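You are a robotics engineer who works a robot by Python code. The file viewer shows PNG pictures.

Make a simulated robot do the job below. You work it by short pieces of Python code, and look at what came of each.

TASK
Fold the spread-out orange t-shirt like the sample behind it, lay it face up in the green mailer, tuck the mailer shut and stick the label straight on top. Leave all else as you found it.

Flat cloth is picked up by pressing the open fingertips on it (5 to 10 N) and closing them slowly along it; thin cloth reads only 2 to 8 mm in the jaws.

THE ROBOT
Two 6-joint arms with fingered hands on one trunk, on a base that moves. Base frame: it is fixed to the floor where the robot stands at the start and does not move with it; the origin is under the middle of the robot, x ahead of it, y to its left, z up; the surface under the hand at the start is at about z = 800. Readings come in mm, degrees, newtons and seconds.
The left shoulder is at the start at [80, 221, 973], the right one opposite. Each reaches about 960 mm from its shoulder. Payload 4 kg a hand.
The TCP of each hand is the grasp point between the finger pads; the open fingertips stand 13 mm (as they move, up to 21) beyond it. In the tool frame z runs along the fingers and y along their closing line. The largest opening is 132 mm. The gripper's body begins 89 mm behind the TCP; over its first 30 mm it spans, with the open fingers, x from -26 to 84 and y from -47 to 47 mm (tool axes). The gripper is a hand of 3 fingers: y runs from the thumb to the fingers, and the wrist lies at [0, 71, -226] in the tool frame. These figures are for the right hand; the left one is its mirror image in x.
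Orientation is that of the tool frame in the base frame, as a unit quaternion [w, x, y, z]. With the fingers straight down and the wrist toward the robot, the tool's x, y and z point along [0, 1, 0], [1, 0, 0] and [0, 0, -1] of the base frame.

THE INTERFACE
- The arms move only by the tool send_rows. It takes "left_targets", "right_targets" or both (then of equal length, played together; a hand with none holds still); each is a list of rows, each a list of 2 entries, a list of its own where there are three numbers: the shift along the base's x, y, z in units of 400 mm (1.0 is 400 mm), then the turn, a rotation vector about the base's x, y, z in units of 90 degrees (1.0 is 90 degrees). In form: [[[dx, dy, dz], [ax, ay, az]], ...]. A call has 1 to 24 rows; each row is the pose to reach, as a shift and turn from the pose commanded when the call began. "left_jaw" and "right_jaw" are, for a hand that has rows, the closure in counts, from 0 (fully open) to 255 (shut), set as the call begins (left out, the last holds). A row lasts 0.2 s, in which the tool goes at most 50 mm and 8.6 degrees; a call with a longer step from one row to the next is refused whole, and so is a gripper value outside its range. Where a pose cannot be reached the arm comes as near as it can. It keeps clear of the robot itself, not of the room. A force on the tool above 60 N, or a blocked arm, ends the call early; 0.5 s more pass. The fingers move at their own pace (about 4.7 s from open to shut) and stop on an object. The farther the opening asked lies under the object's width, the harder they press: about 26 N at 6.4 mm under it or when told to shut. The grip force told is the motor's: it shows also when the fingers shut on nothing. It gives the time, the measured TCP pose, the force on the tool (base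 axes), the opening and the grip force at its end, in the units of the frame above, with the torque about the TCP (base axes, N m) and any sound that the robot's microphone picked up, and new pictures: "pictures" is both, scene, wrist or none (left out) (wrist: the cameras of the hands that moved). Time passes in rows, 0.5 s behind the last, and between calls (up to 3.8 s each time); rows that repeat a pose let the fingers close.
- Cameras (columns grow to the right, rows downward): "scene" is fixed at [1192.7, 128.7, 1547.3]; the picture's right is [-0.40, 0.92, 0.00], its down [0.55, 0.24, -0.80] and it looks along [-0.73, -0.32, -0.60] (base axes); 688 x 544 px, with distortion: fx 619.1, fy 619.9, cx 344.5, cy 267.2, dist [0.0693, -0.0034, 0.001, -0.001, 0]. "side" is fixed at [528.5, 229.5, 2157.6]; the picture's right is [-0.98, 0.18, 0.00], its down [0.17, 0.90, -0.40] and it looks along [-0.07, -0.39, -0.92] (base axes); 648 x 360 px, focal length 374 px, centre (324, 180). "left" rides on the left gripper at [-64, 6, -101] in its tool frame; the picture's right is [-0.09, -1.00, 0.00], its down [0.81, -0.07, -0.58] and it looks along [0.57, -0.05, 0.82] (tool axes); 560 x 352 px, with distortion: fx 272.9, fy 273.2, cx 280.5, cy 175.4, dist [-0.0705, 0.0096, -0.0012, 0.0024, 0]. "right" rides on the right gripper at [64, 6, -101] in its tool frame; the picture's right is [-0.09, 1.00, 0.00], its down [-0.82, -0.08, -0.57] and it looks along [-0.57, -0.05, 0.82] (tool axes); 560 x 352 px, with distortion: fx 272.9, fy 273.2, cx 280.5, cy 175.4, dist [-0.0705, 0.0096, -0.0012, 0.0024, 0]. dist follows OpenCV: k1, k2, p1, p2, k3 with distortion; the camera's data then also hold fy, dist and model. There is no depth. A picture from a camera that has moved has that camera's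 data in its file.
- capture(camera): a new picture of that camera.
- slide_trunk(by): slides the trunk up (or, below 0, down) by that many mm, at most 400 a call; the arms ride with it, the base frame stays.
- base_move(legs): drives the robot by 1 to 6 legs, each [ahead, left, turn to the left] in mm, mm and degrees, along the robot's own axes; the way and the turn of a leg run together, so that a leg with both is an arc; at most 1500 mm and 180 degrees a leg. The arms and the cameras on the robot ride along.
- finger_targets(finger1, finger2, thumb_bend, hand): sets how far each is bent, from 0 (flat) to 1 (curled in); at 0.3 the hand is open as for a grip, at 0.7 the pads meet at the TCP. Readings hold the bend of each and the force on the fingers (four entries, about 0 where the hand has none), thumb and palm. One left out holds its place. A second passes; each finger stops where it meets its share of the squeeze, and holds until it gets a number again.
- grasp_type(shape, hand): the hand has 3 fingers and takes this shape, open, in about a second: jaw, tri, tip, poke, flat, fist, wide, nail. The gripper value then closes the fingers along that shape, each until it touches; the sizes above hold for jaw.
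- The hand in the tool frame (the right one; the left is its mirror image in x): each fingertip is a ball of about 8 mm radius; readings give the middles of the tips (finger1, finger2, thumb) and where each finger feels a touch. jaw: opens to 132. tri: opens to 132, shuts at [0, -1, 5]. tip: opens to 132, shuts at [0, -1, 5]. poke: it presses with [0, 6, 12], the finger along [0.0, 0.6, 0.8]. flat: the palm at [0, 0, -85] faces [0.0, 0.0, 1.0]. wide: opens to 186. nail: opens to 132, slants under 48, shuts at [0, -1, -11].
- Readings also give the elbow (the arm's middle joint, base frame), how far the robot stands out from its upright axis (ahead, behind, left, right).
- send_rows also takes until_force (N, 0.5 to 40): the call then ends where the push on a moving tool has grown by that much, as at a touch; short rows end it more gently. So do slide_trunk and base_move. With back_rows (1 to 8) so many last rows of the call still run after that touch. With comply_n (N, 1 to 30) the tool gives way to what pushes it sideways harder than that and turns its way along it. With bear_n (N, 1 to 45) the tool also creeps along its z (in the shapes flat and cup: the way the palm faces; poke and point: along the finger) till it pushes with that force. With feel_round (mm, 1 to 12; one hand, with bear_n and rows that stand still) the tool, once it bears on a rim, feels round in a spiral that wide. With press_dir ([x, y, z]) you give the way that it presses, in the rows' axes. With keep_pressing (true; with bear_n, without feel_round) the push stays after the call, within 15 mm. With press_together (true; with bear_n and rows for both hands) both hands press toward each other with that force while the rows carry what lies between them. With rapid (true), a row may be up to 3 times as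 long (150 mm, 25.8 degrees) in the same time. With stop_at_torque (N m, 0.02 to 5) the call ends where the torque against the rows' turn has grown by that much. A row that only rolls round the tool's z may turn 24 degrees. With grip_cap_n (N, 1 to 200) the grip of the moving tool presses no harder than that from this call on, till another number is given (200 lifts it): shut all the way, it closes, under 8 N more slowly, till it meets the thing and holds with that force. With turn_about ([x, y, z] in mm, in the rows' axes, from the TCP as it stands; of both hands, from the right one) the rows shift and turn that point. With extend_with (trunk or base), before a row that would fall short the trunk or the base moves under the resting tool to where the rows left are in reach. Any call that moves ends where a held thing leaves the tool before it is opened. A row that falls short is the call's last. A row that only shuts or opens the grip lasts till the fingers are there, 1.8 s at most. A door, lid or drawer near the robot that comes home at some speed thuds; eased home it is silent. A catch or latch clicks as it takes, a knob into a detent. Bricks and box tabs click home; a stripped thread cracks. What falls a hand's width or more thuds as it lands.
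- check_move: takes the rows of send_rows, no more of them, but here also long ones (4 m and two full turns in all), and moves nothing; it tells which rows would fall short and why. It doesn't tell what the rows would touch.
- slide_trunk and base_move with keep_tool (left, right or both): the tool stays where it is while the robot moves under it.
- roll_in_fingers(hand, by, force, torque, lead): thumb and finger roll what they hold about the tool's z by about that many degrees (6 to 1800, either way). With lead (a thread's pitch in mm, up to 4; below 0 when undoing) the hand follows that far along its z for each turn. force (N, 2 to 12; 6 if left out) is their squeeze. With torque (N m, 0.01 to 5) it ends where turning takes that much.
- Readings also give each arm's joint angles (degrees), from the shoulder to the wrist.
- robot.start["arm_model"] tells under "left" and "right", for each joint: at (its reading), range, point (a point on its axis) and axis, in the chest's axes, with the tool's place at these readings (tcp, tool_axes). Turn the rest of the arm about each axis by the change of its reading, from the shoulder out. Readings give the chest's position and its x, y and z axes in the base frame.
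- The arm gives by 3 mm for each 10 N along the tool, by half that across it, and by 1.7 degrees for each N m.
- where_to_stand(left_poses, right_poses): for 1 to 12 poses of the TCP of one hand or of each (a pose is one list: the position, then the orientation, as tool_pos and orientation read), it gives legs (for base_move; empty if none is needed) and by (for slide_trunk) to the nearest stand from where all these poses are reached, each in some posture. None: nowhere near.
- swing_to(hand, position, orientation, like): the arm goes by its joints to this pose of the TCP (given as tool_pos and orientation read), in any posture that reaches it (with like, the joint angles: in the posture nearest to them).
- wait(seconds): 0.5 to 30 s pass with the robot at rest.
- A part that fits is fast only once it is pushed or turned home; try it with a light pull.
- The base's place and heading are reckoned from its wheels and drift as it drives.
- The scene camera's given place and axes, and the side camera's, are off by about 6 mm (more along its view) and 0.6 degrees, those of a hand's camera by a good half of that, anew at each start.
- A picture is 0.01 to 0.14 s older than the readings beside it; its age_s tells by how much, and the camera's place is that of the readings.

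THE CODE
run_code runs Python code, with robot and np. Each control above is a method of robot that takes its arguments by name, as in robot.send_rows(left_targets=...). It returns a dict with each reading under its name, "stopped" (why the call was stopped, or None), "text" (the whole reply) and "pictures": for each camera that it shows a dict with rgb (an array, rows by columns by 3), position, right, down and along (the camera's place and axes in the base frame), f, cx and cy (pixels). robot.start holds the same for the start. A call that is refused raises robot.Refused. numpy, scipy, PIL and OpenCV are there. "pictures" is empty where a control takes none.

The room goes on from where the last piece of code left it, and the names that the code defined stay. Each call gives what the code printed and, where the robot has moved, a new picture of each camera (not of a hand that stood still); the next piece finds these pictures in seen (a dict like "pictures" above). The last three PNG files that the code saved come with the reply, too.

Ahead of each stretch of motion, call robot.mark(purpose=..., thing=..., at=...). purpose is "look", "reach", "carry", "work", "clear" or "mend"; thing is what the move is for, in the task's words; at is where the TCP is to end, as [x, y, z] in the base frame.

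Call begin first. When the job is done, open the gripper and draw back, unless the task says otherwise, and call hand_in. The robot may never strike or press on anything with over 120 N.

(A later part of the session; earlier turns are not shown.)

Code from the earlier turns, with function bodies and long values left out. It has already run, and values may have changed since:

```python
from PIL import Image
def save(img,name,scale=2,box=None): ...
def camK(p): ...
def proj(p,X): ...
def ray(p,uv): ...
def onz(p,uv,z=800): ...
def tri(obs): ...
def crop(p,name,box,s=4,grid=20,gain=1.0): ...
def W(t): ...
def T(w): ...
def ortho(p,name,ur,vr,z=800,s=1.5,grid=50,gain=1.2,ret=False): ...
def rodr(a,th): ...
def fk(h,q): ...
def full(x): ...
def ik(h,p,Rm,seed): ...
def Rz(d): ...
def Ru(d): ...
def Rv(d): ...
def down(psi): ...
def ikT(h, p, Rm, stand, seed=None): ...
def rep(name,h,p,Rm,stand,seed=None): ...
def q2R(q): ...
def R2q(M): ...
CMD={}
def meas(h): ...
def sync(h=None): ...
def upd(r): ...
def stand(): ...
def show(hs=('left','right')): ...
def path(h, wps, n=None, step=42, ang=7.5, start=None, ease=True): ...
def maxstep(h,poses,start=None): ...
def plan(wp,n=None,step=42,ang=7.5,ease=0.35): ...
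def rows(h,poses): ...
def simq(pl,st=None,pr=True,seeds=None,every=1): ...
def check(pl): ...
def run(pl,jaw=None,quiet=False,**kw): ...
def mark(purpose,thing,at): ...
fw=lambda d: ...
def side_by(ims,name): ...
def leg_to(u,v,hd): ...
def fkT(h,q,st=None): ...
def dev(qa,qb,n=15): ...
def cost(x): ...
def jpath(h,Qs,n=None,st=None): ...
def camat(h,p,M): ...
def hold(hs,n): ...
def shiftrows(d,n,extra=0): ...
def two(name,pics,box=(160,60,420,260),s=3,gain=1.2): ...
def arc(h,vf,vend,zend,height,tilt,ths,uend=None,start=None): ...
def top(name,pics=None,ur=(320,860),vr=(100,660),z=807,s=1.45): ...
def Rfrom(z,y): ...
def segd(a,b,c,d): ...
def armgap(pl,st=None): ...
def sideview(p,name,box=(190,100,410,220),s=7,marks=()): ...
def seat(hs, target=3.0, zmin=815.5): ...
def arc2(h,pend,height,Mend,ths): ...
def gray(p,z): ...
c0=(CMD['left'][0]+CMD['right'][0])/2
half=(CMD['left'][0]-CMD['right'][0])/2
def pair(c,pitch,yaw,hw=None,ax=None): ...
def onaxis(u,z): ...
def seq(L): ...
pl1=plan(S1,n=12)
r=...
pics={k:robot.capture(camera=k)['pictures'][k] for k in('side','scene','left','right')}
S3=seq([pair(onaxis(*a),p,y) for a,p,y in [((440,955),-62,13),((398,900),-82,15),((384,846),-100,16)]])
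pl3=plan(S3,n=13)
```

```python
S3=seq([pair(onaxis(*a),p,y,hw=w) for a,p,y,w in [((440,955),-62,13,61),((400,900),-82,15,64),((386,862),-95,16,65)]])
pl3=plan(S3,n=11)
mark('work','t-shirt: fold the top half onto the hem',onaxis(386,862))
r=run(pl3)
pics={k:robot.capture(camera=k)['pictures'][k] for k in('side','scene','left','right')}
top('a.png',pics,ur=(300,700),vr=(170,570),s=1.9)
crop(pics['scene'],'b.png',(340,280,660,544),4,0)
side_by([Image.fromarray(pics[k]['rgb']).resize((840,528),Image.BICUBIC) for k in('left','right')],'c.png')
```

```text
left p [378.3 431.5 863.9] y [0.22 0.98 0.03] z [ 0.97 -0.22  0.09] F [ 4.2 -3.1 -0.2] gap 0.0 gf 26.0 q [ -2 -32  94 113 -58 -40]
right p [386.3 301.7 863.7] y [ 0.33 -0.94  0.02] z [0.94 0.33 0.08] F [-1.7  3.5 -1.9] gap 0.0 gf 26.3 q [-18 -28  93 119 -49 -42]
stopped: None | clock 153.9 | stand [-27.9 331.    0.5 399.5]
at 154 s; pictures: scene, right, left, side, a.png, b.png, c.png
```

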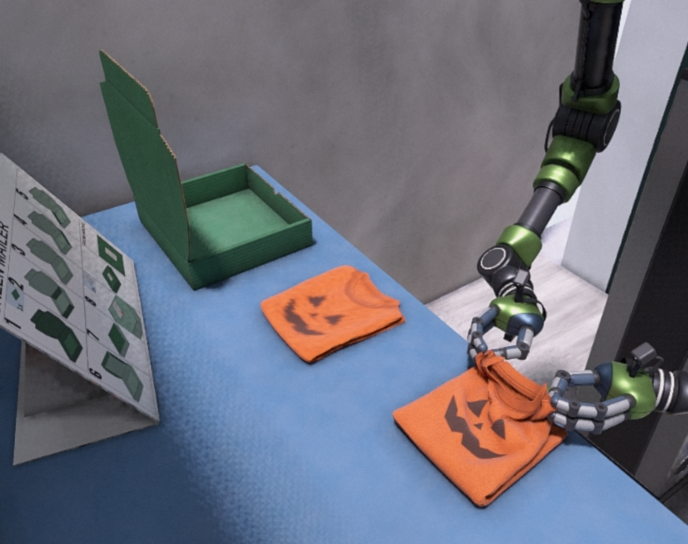

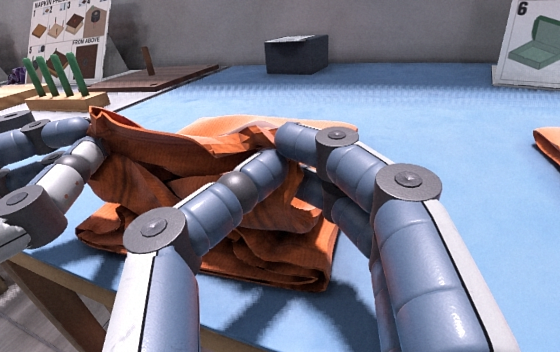

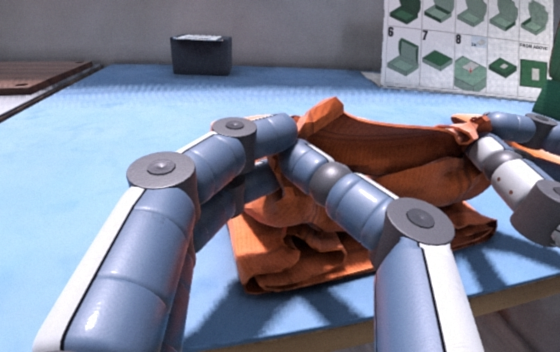

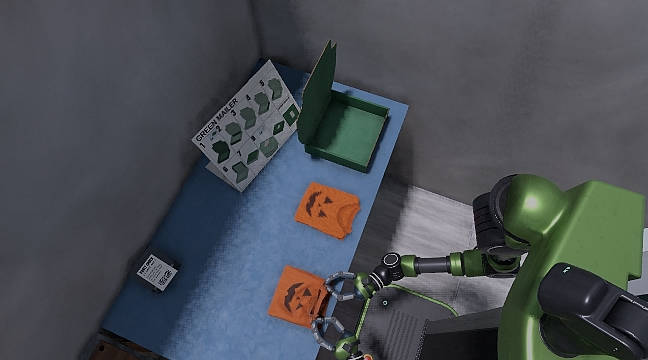

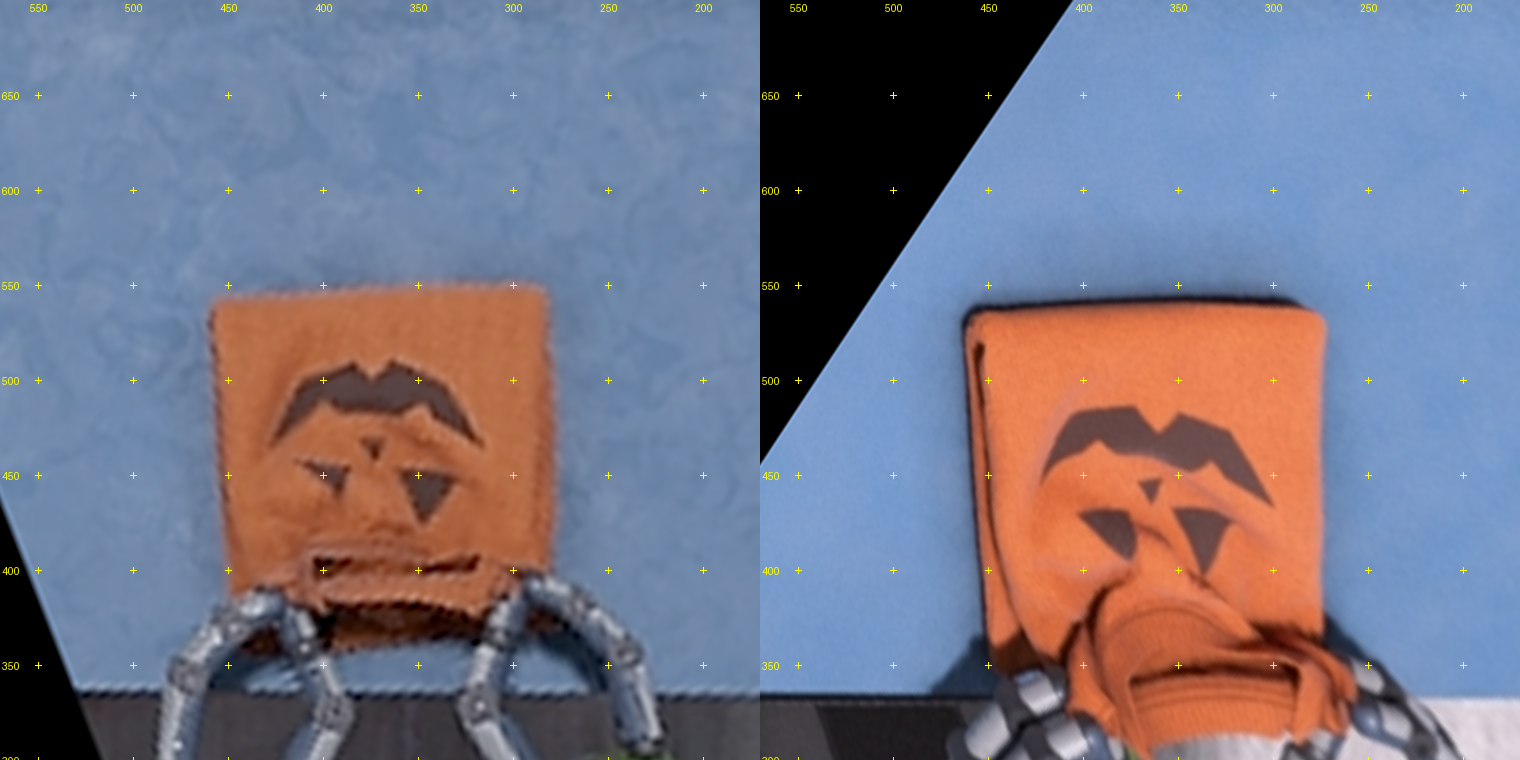

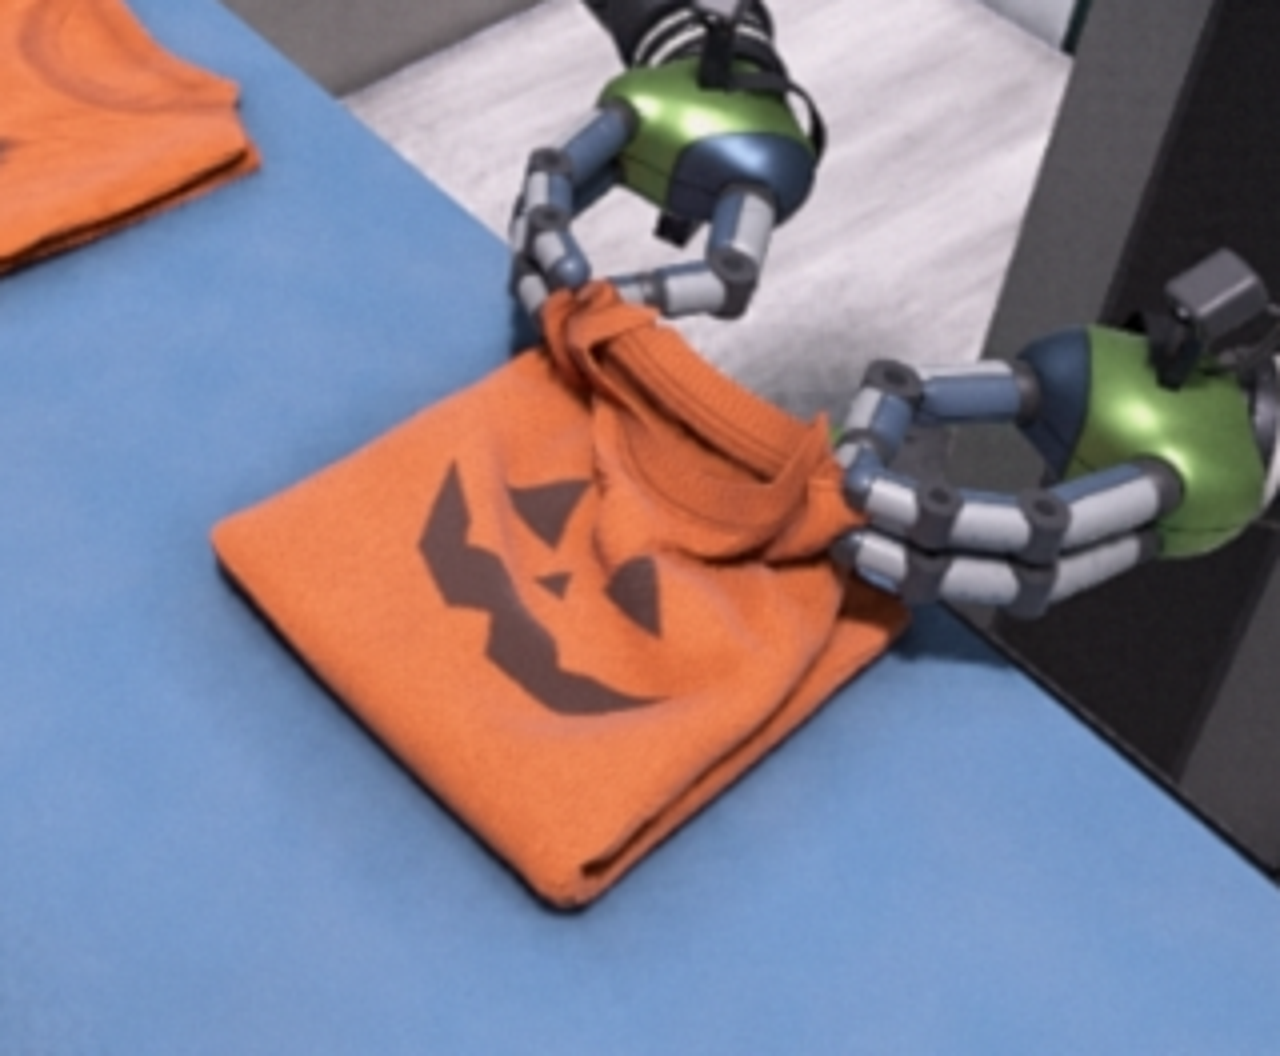

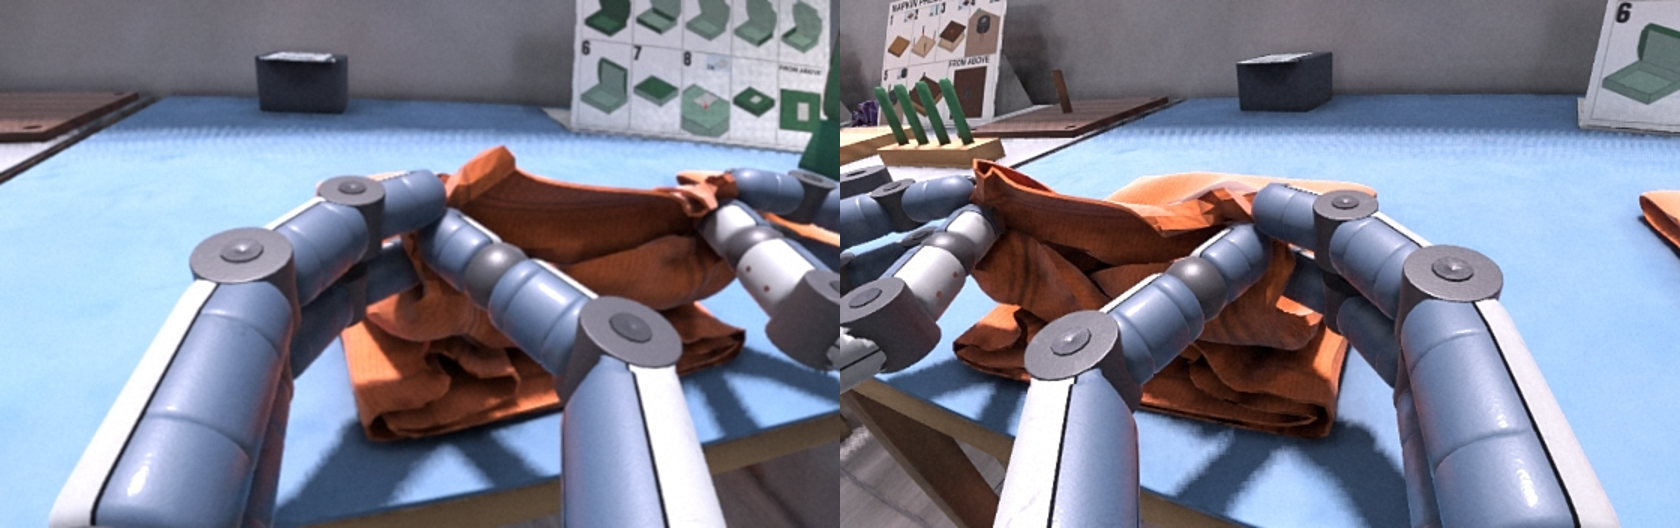

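```python
A=ortho(pics['side'],None,(320,620),(-90,490),818,2.6,50,1.2,True)
B=ortho(pics['scene'],None,(320,620),(-90,490),820,2.6,50,1.0,True)
im=Image.new('RGB',(A.width,A.height*2));im.paste(A,(0,0));im.paste(B,(0,A.height));im.save('a.png')
print(CMD['left'][0],CMD['right'][0],stand())
```

```text
[382.03184493 431.78987279 862.        ] [389.96815507 302.032349   862.        ] (np.float64(-27.89324691193772), np.float64(331.0186004082101), np.float64(0.46531908539233185), np.float64(399.5))
at 154 s; pictures: a.png
```

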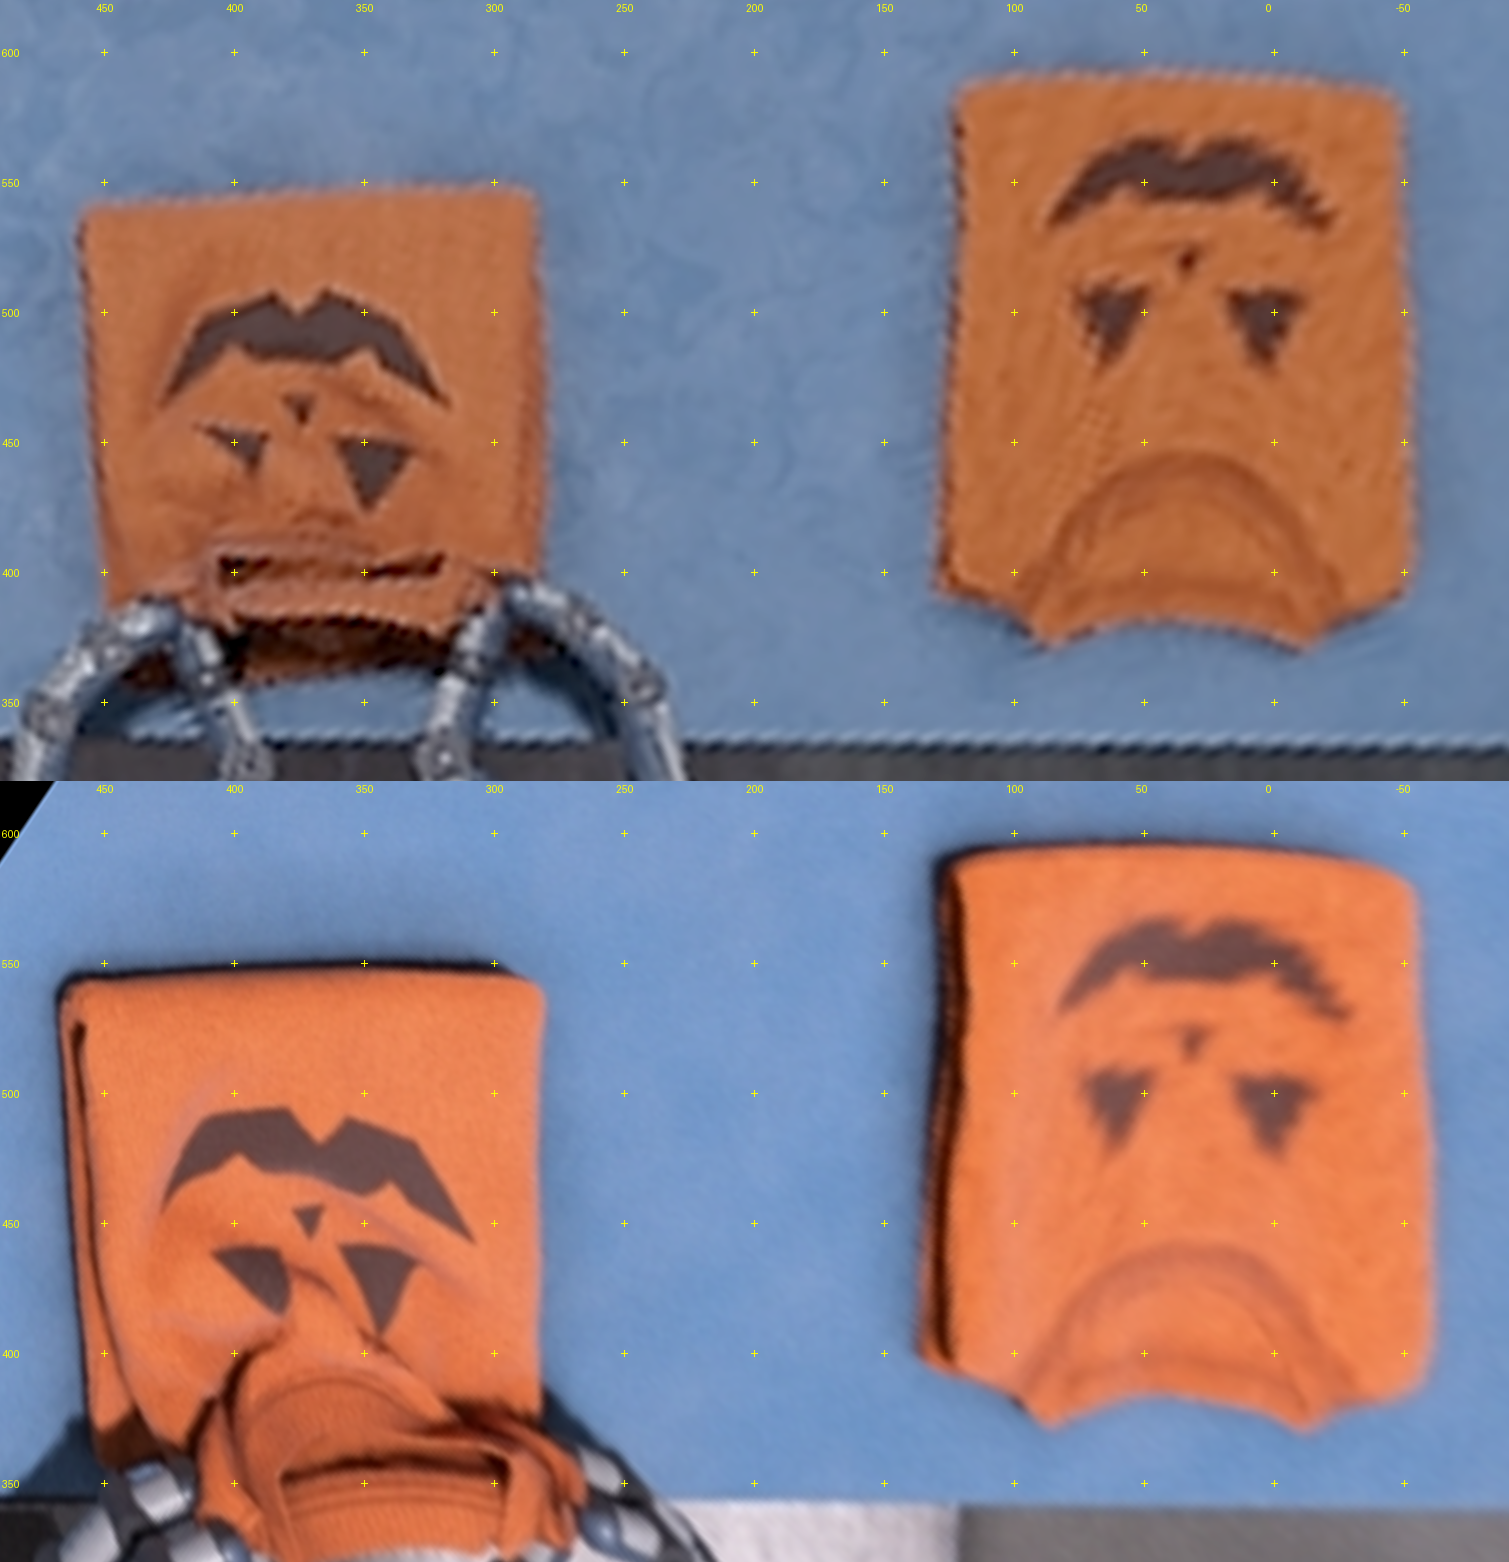

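```python
sync()
S4=seq([pair(onaxis(*a),p,y,hw=w) for a,p,y,w in [((425,915),-75,15,64),((495,962),-50,12,64),((572,968),-28,10,64)]])
pl4=plan(S4,n=11)
armgap(pl4); _=simq(pl4,every=5)
```

```text
arm gap [59 58 57 56 55 54 53 52 51 51 50] {'left': 'err 0 marg 21 low 871', 'right': 'err 0 marg 24 low 872'}
l 0 [386 432 875] q [ -2 -33 100 108 -54 -29] e0 m33 elb [-121  557 1036] wr [181 549 871]
l 5 [468 436 954] q [ -2 -21 126  58 -62  57] e0 m21 elb [ -50  556 1009] wr [ 289  545 1064]
l 10 [568 442 968] q [ -2  10 111  48 -89  95] e0 m26 elb [ 150  551 1010] wr [ 463  545 1153]
r 0 [394 302 875] q [-18 -29  99 112 -45 -30] e0 m37 elb [ -88   64 1026] wr [205 161 872]
r 5 [476 308 954] q [-14 -17 123  54 -58  62] e0 m24 elb [ -15   93 1002] wr [ 312  179 1064]
r 10 [576 314 968] q [-11  13 106  46 -86  96] e0 m29 elb [ 175  136 1017] wr [ 484  200 1153]
at 154 s; pictures: none, as the robot has not moved
```

```python
mark('mend','t-shirt: roll the fold out to the middle',onaxis(572,968))
r=run(pl4)
pics={k:robot.capture(camera=k)['pictures'][k] for k in('side','scene','left','right')}
top('a.png',pics,ur=(300,700),vr=(170,570),s=1.9)
crop(pics['scene'],'b.png',(320,260,640,524),4,0)
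side_by([Image.fromarray(pics[k]['rgb']).resize((840,528),Image.BICUBIC) for k in('left','right')],'c.png')
```

```text
left p [568.7 442.  968. ] y [ 0.02  0.99 -0.15] z [ 0.47 -0.14 -0.87] F [ 0.8 -2.4 -1.4] gap 0.0 gf 26.1 q [ -2   9 112  47 -89  95]
right p [576.9 314.1 968.2] y [ 0.14 -0.98 -0.15] z [ 0.45  0.2  -0.87] F [-1.1  1.7 -0.8] gap 0.0 gf 26.2 q [-11  13 107  46 -85  96]
stopped: None | clock 157.1 | stand [-24.6 331.3   0.5 399.5]
at 157 s; pictures: scene, right, left, side, a.png, b.png, c.png
```

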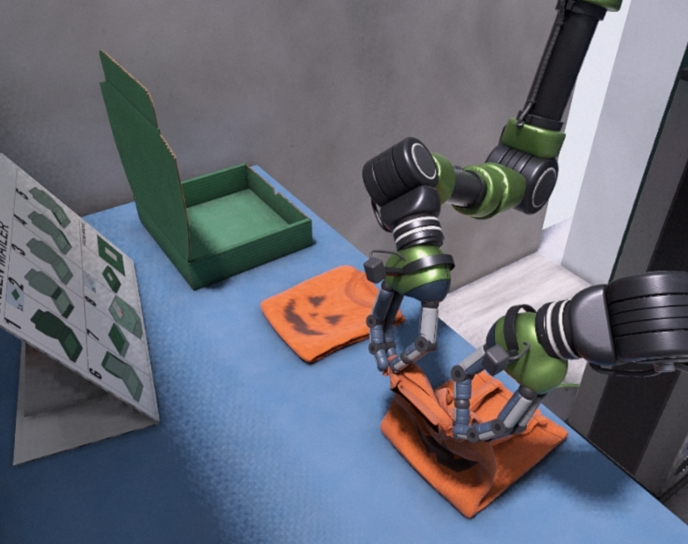

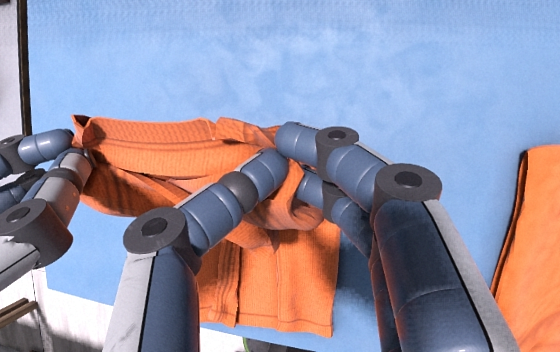

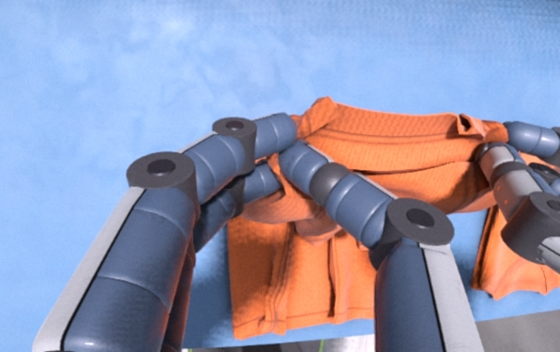

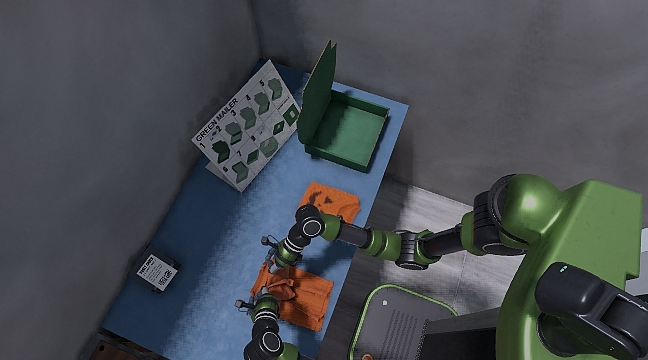

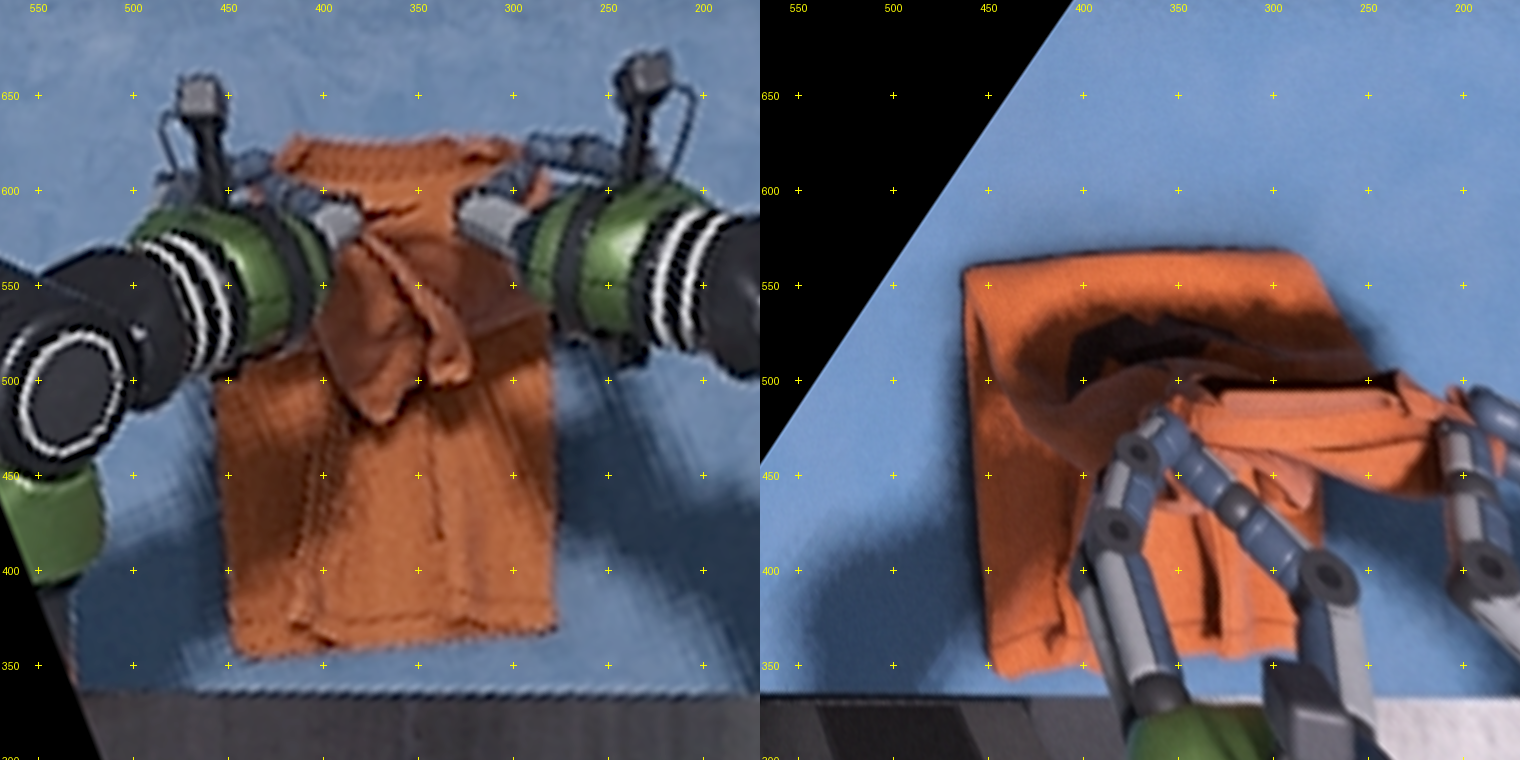

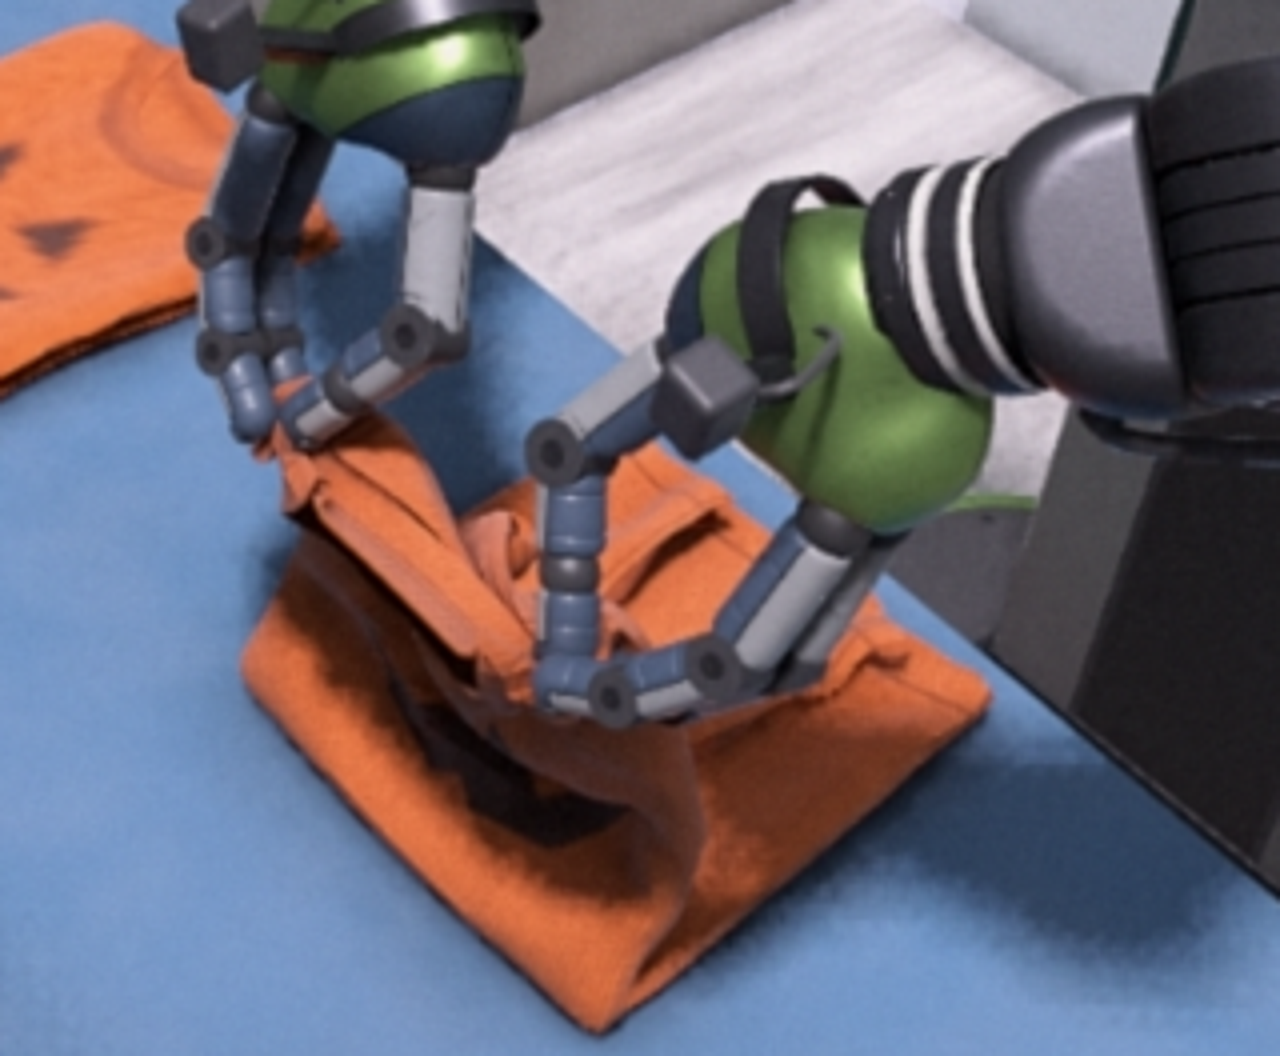

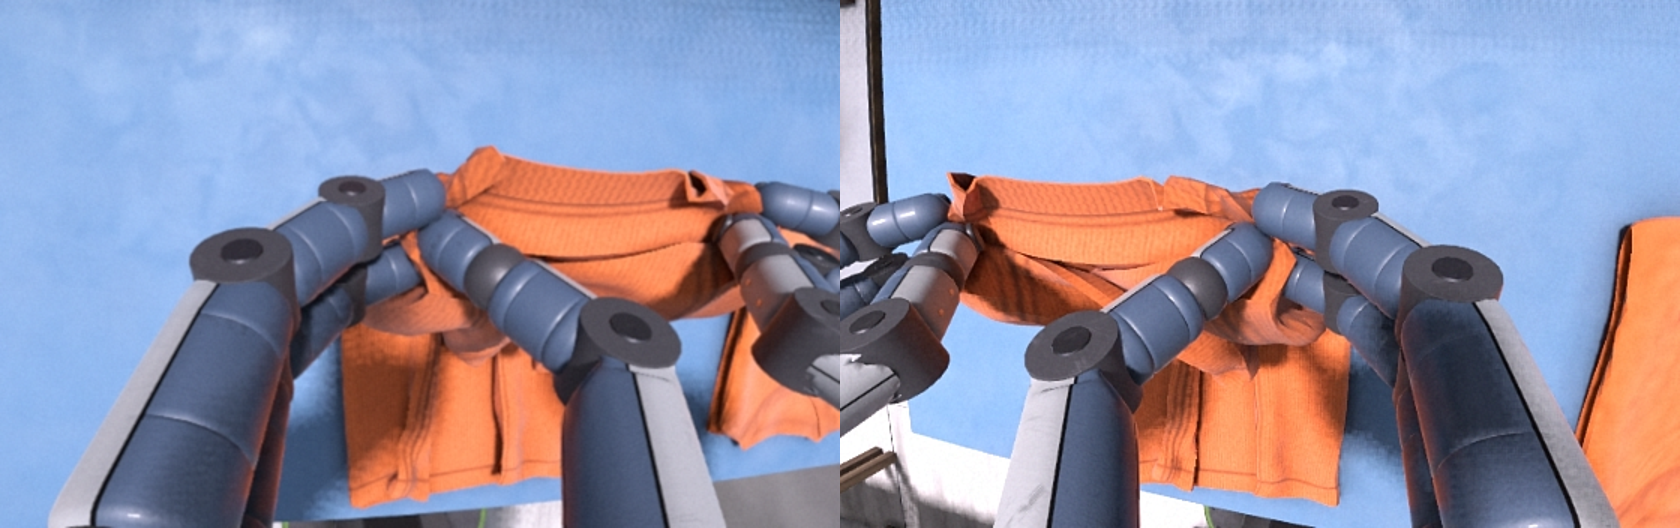

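```python
show()
S5=seq([pair(onaxis(*a),p,y,hw=w) for a,p,y,w in [((512,960),-46,12,64),((452,927),-66,14,64),((408,880),-86,15,65),((388,848),-98,16,65.5)]])
pl5=plan(S5,n=13)
res=armgap(pl5)
assert max(x[1] for v in res.values() for x in v)<2
mark('work','t-shirt: lay the shoulders on the hem',onaxis(388,848))
r=run(pl5)
pics={k:robot.capture(camera=k)['pictures'][k] for k in('side','scene','left','right')}
top('a.png',pics,ur=(300,700),vr=(170,570),z=818,s=1.9)
crop(pics['scene'],'b.png',(340,280,660,544),4,0)
side_by([Image.fromarray(pics[k]['rgb']).resize((840,528),Image.BICUBIC) for k in('left','right')],'c.png')
```

```text
left p [568.7 442.  968. ] y [ 0.02  0.99 -0.15] z [ 0.47 -0.14 -0.87] F [ 0.8 -2.4 -1.4] gap 0.0 gf 26.1 q [ -2   9 112  47 -89  95]
right p [576.9 314.1 968.2] y [ 0.14 -0.98 -0.15] z [ 0.45  0.2  -0.87] F [-1.1  1.7 -0.8] gap 0.0 gf 26.2 q [-11  13 107  46 -85  96]
stopped: None | clock 157.1 | stand [-24.6 331.3   0.5 399.5]
arm gap [51 51 52 53 53 54 55 56 57 58 59 60 60] {'left': 'err 0 marg 22 low 821', 'right': 'err 0 marg 25 low 821'}
left p [384.7 432.1 848.7] y [0.21 0.98 0.04] z [ 0.97 -0.21  0.13] F [ 3.8 -3.4 -0.6] gap 0.0 gf 25.8 q [ -2 -28  88 116 -60 -46]
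right p [392.3 300.8 848.3] y [ 0.33 -0.94  0.03] z [0.93 0.33 0.14] F [-1.4  3.6 -1.8] gap 0.0 gf 26.3 q [-17 -25  86 123 -53 -50]
stopped: None | clock 160.8 | stand [-27.7 331.    0.5 399.5]
at 161 s; pictures: scene, right, left, side, a.png, b.png, c.png
```

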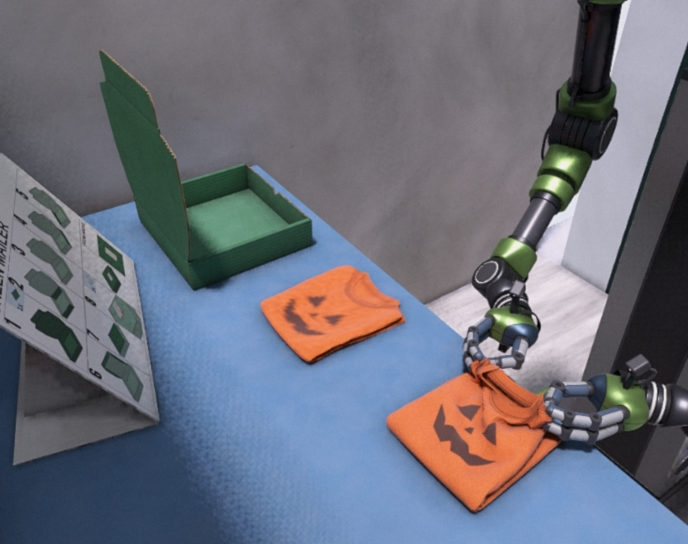

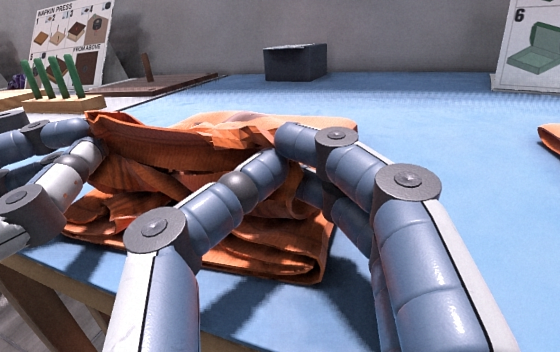

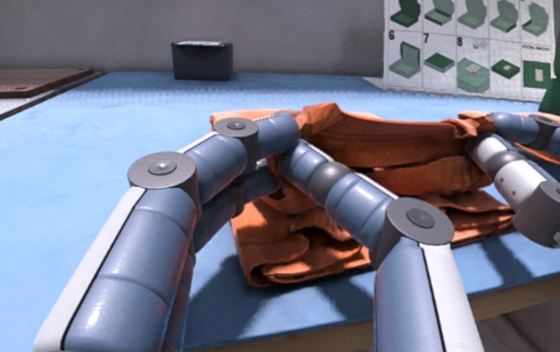

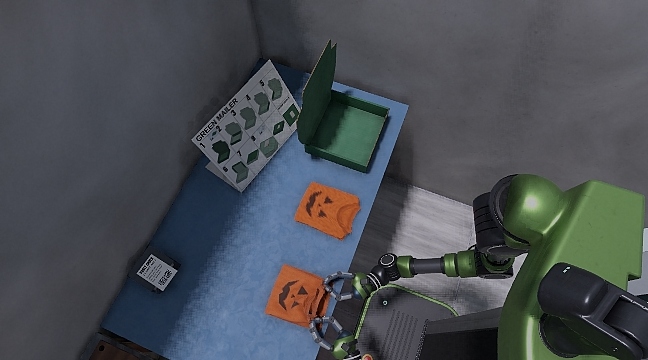

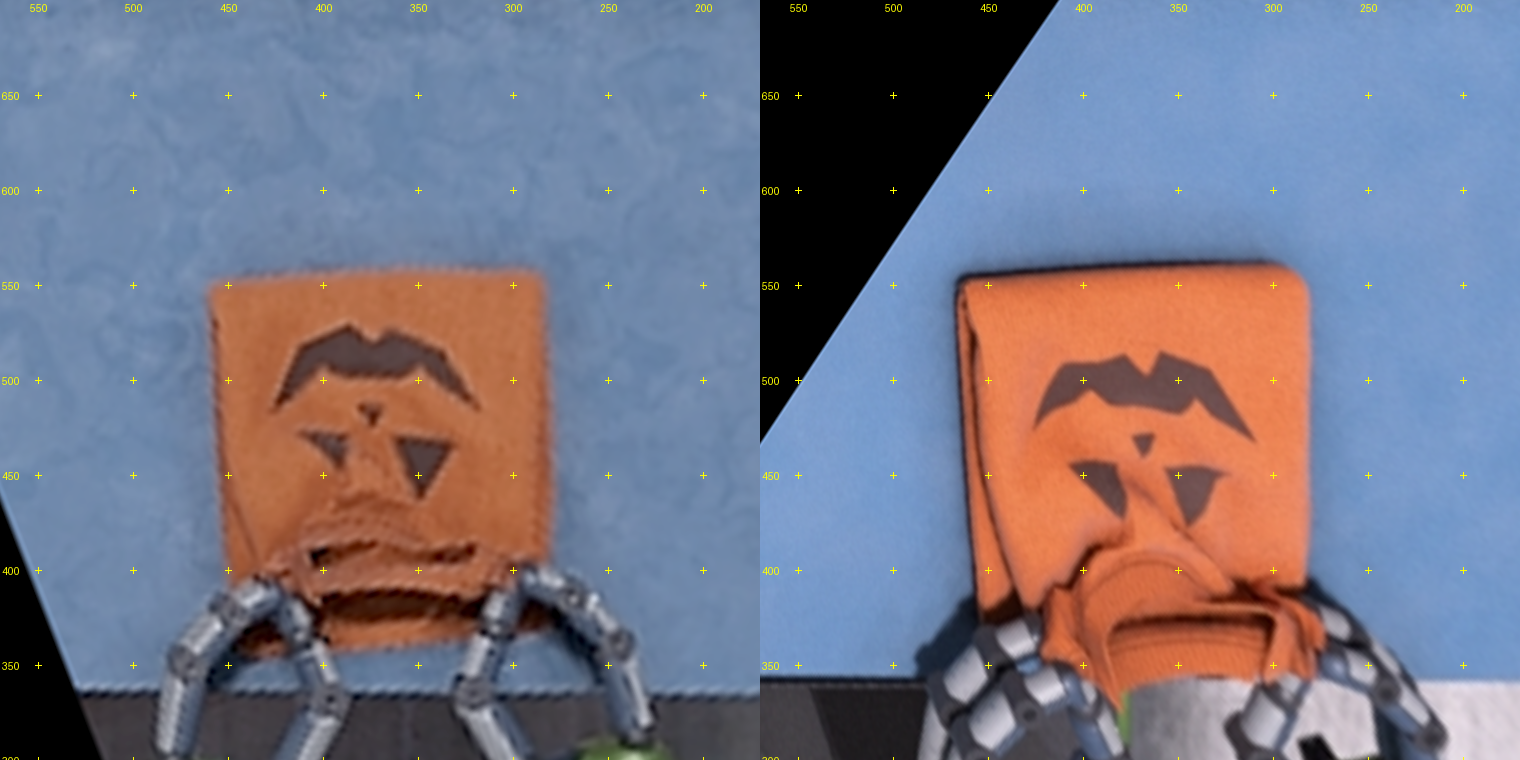

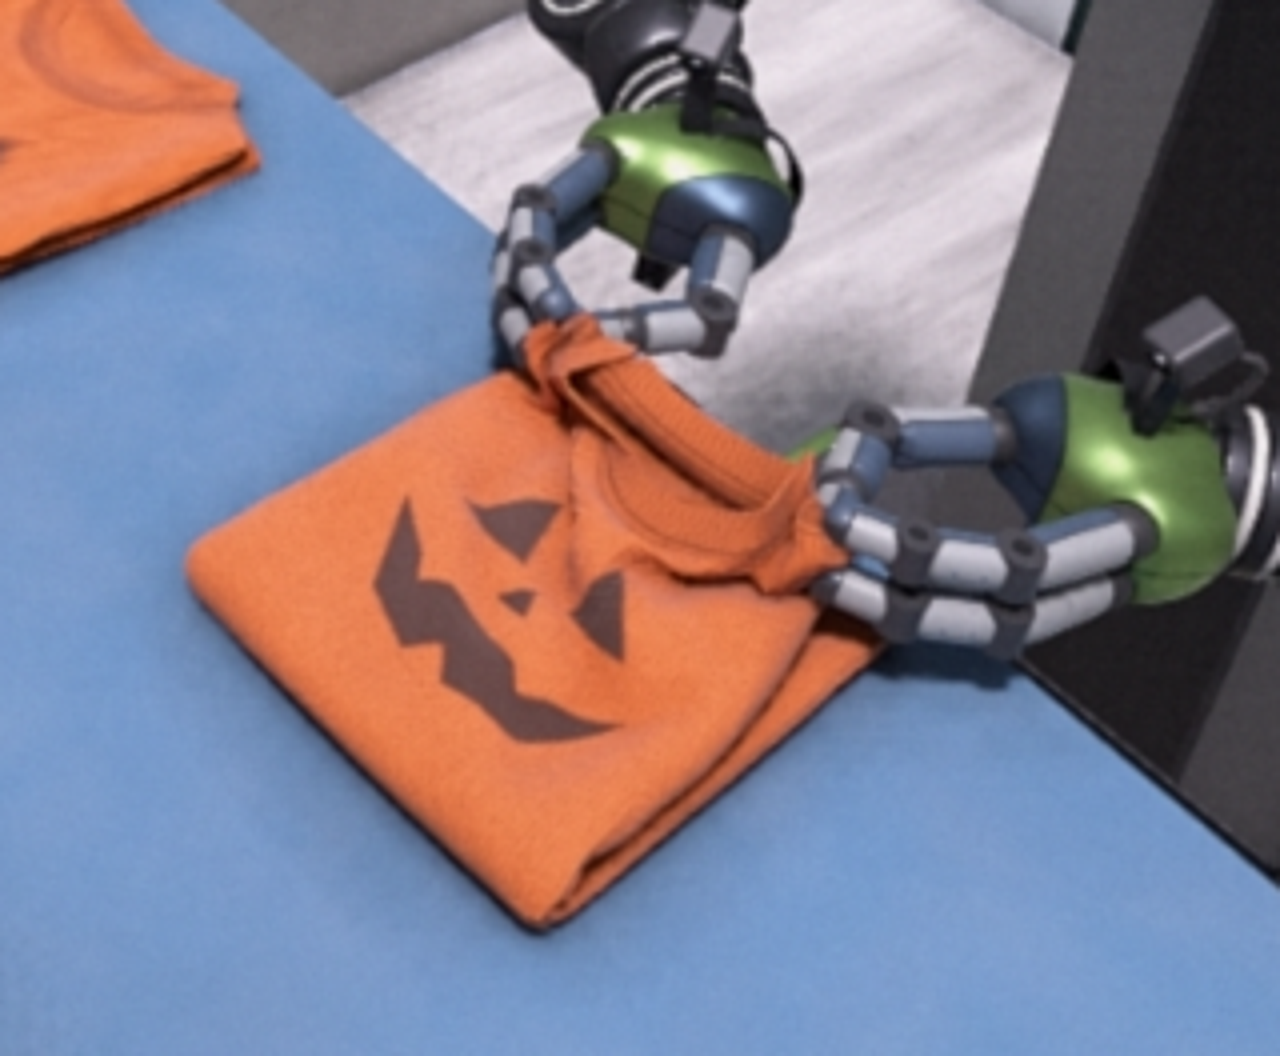

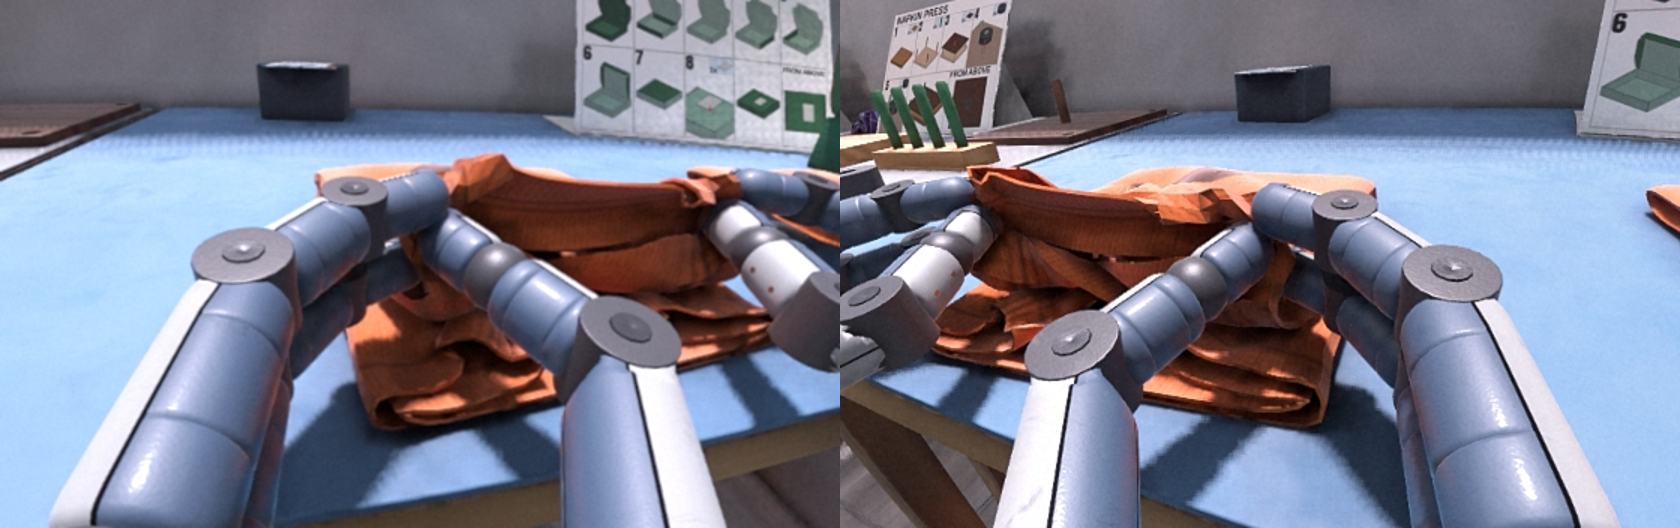

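```python
S6=seq([pair(onaxis(367,839),-102,16,hw=66)])
pl6=plan(S6,n=3)
mark('work','t-shirt: lay the shoulders on the hem',onaxis(367,839))
r=run(pl6)
Q=[(366,839,67),(365,839,69),(364,838.5,74),(362,838,81),(360,838,89),(357,838,96),(351,838,102),(340,839,106),(322,842,109),(304,846,111),(294,849,112)]
pl7=seq([pair(onaxis(u,z),-102 if u>330 else -100,16,hw=w) for u,z,w in Q])
mark('clear','t-shirt',onaxis(294,849))
r=run(pl7,jaw={'left':170,'right':170})
pics={k:robot.capture(camera=k)['pictures'][k] for k in('side','scene','left','right')}
top('a.png',pics,ur=(280,680),vr=(170,570),z=818,s=1.9)
crop(pics['scene'],'b.png',(340,280,660,544),4,0)
side_by([Image.fromarray(pics[k]['rgb']).resize((840,528),Image.BICUBIC) for k in('left','right')],'c.png')
```

```text
left p [363.8 431.1 838.6] y [0.21 0.98 0.06] z [ 0.96 -0.22  0.2 ] F [ 4.  -3.2 -0.7] gap 0.0 gf 26.3 q [ -2 -28  83 120 -64 -55]
right p [371.5 300.3 838.9] y [ 0.33 -0.94  0.06] z [0.92 0.33 0.21] F [-1.   3.6 -1.7] gap 0.0 gf 26.3 q [-20 -25  81 129 -56 -60]
stopped: None | clock 162.7 | stand [-27.8 331.    0.5 399.5]
left p [352.5 459.5 837.5] y [0.21 0.98 0.06] z [ 0.96 -0.22  0.2 ] F [ 3.8 -2.3 -0.5] gap 44.7 gf 0.0 q [ 14 -29  83 109 -76 -50]
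right p [357.8 263.1 837.7] y [ 0.33 -0.94  0.06] z [0.92 0.33 0.21] F [-1.   3.1 -2.4] gap 45.0 gf 0.0 q [ -5 -27  82 118 -67 -54]
stopped: None | clock 164.7 | stand [-27.9 331.    0.5 399.5]
at 165 s; pictures: scene, right, left, side, a.png, b.png, c.png
```

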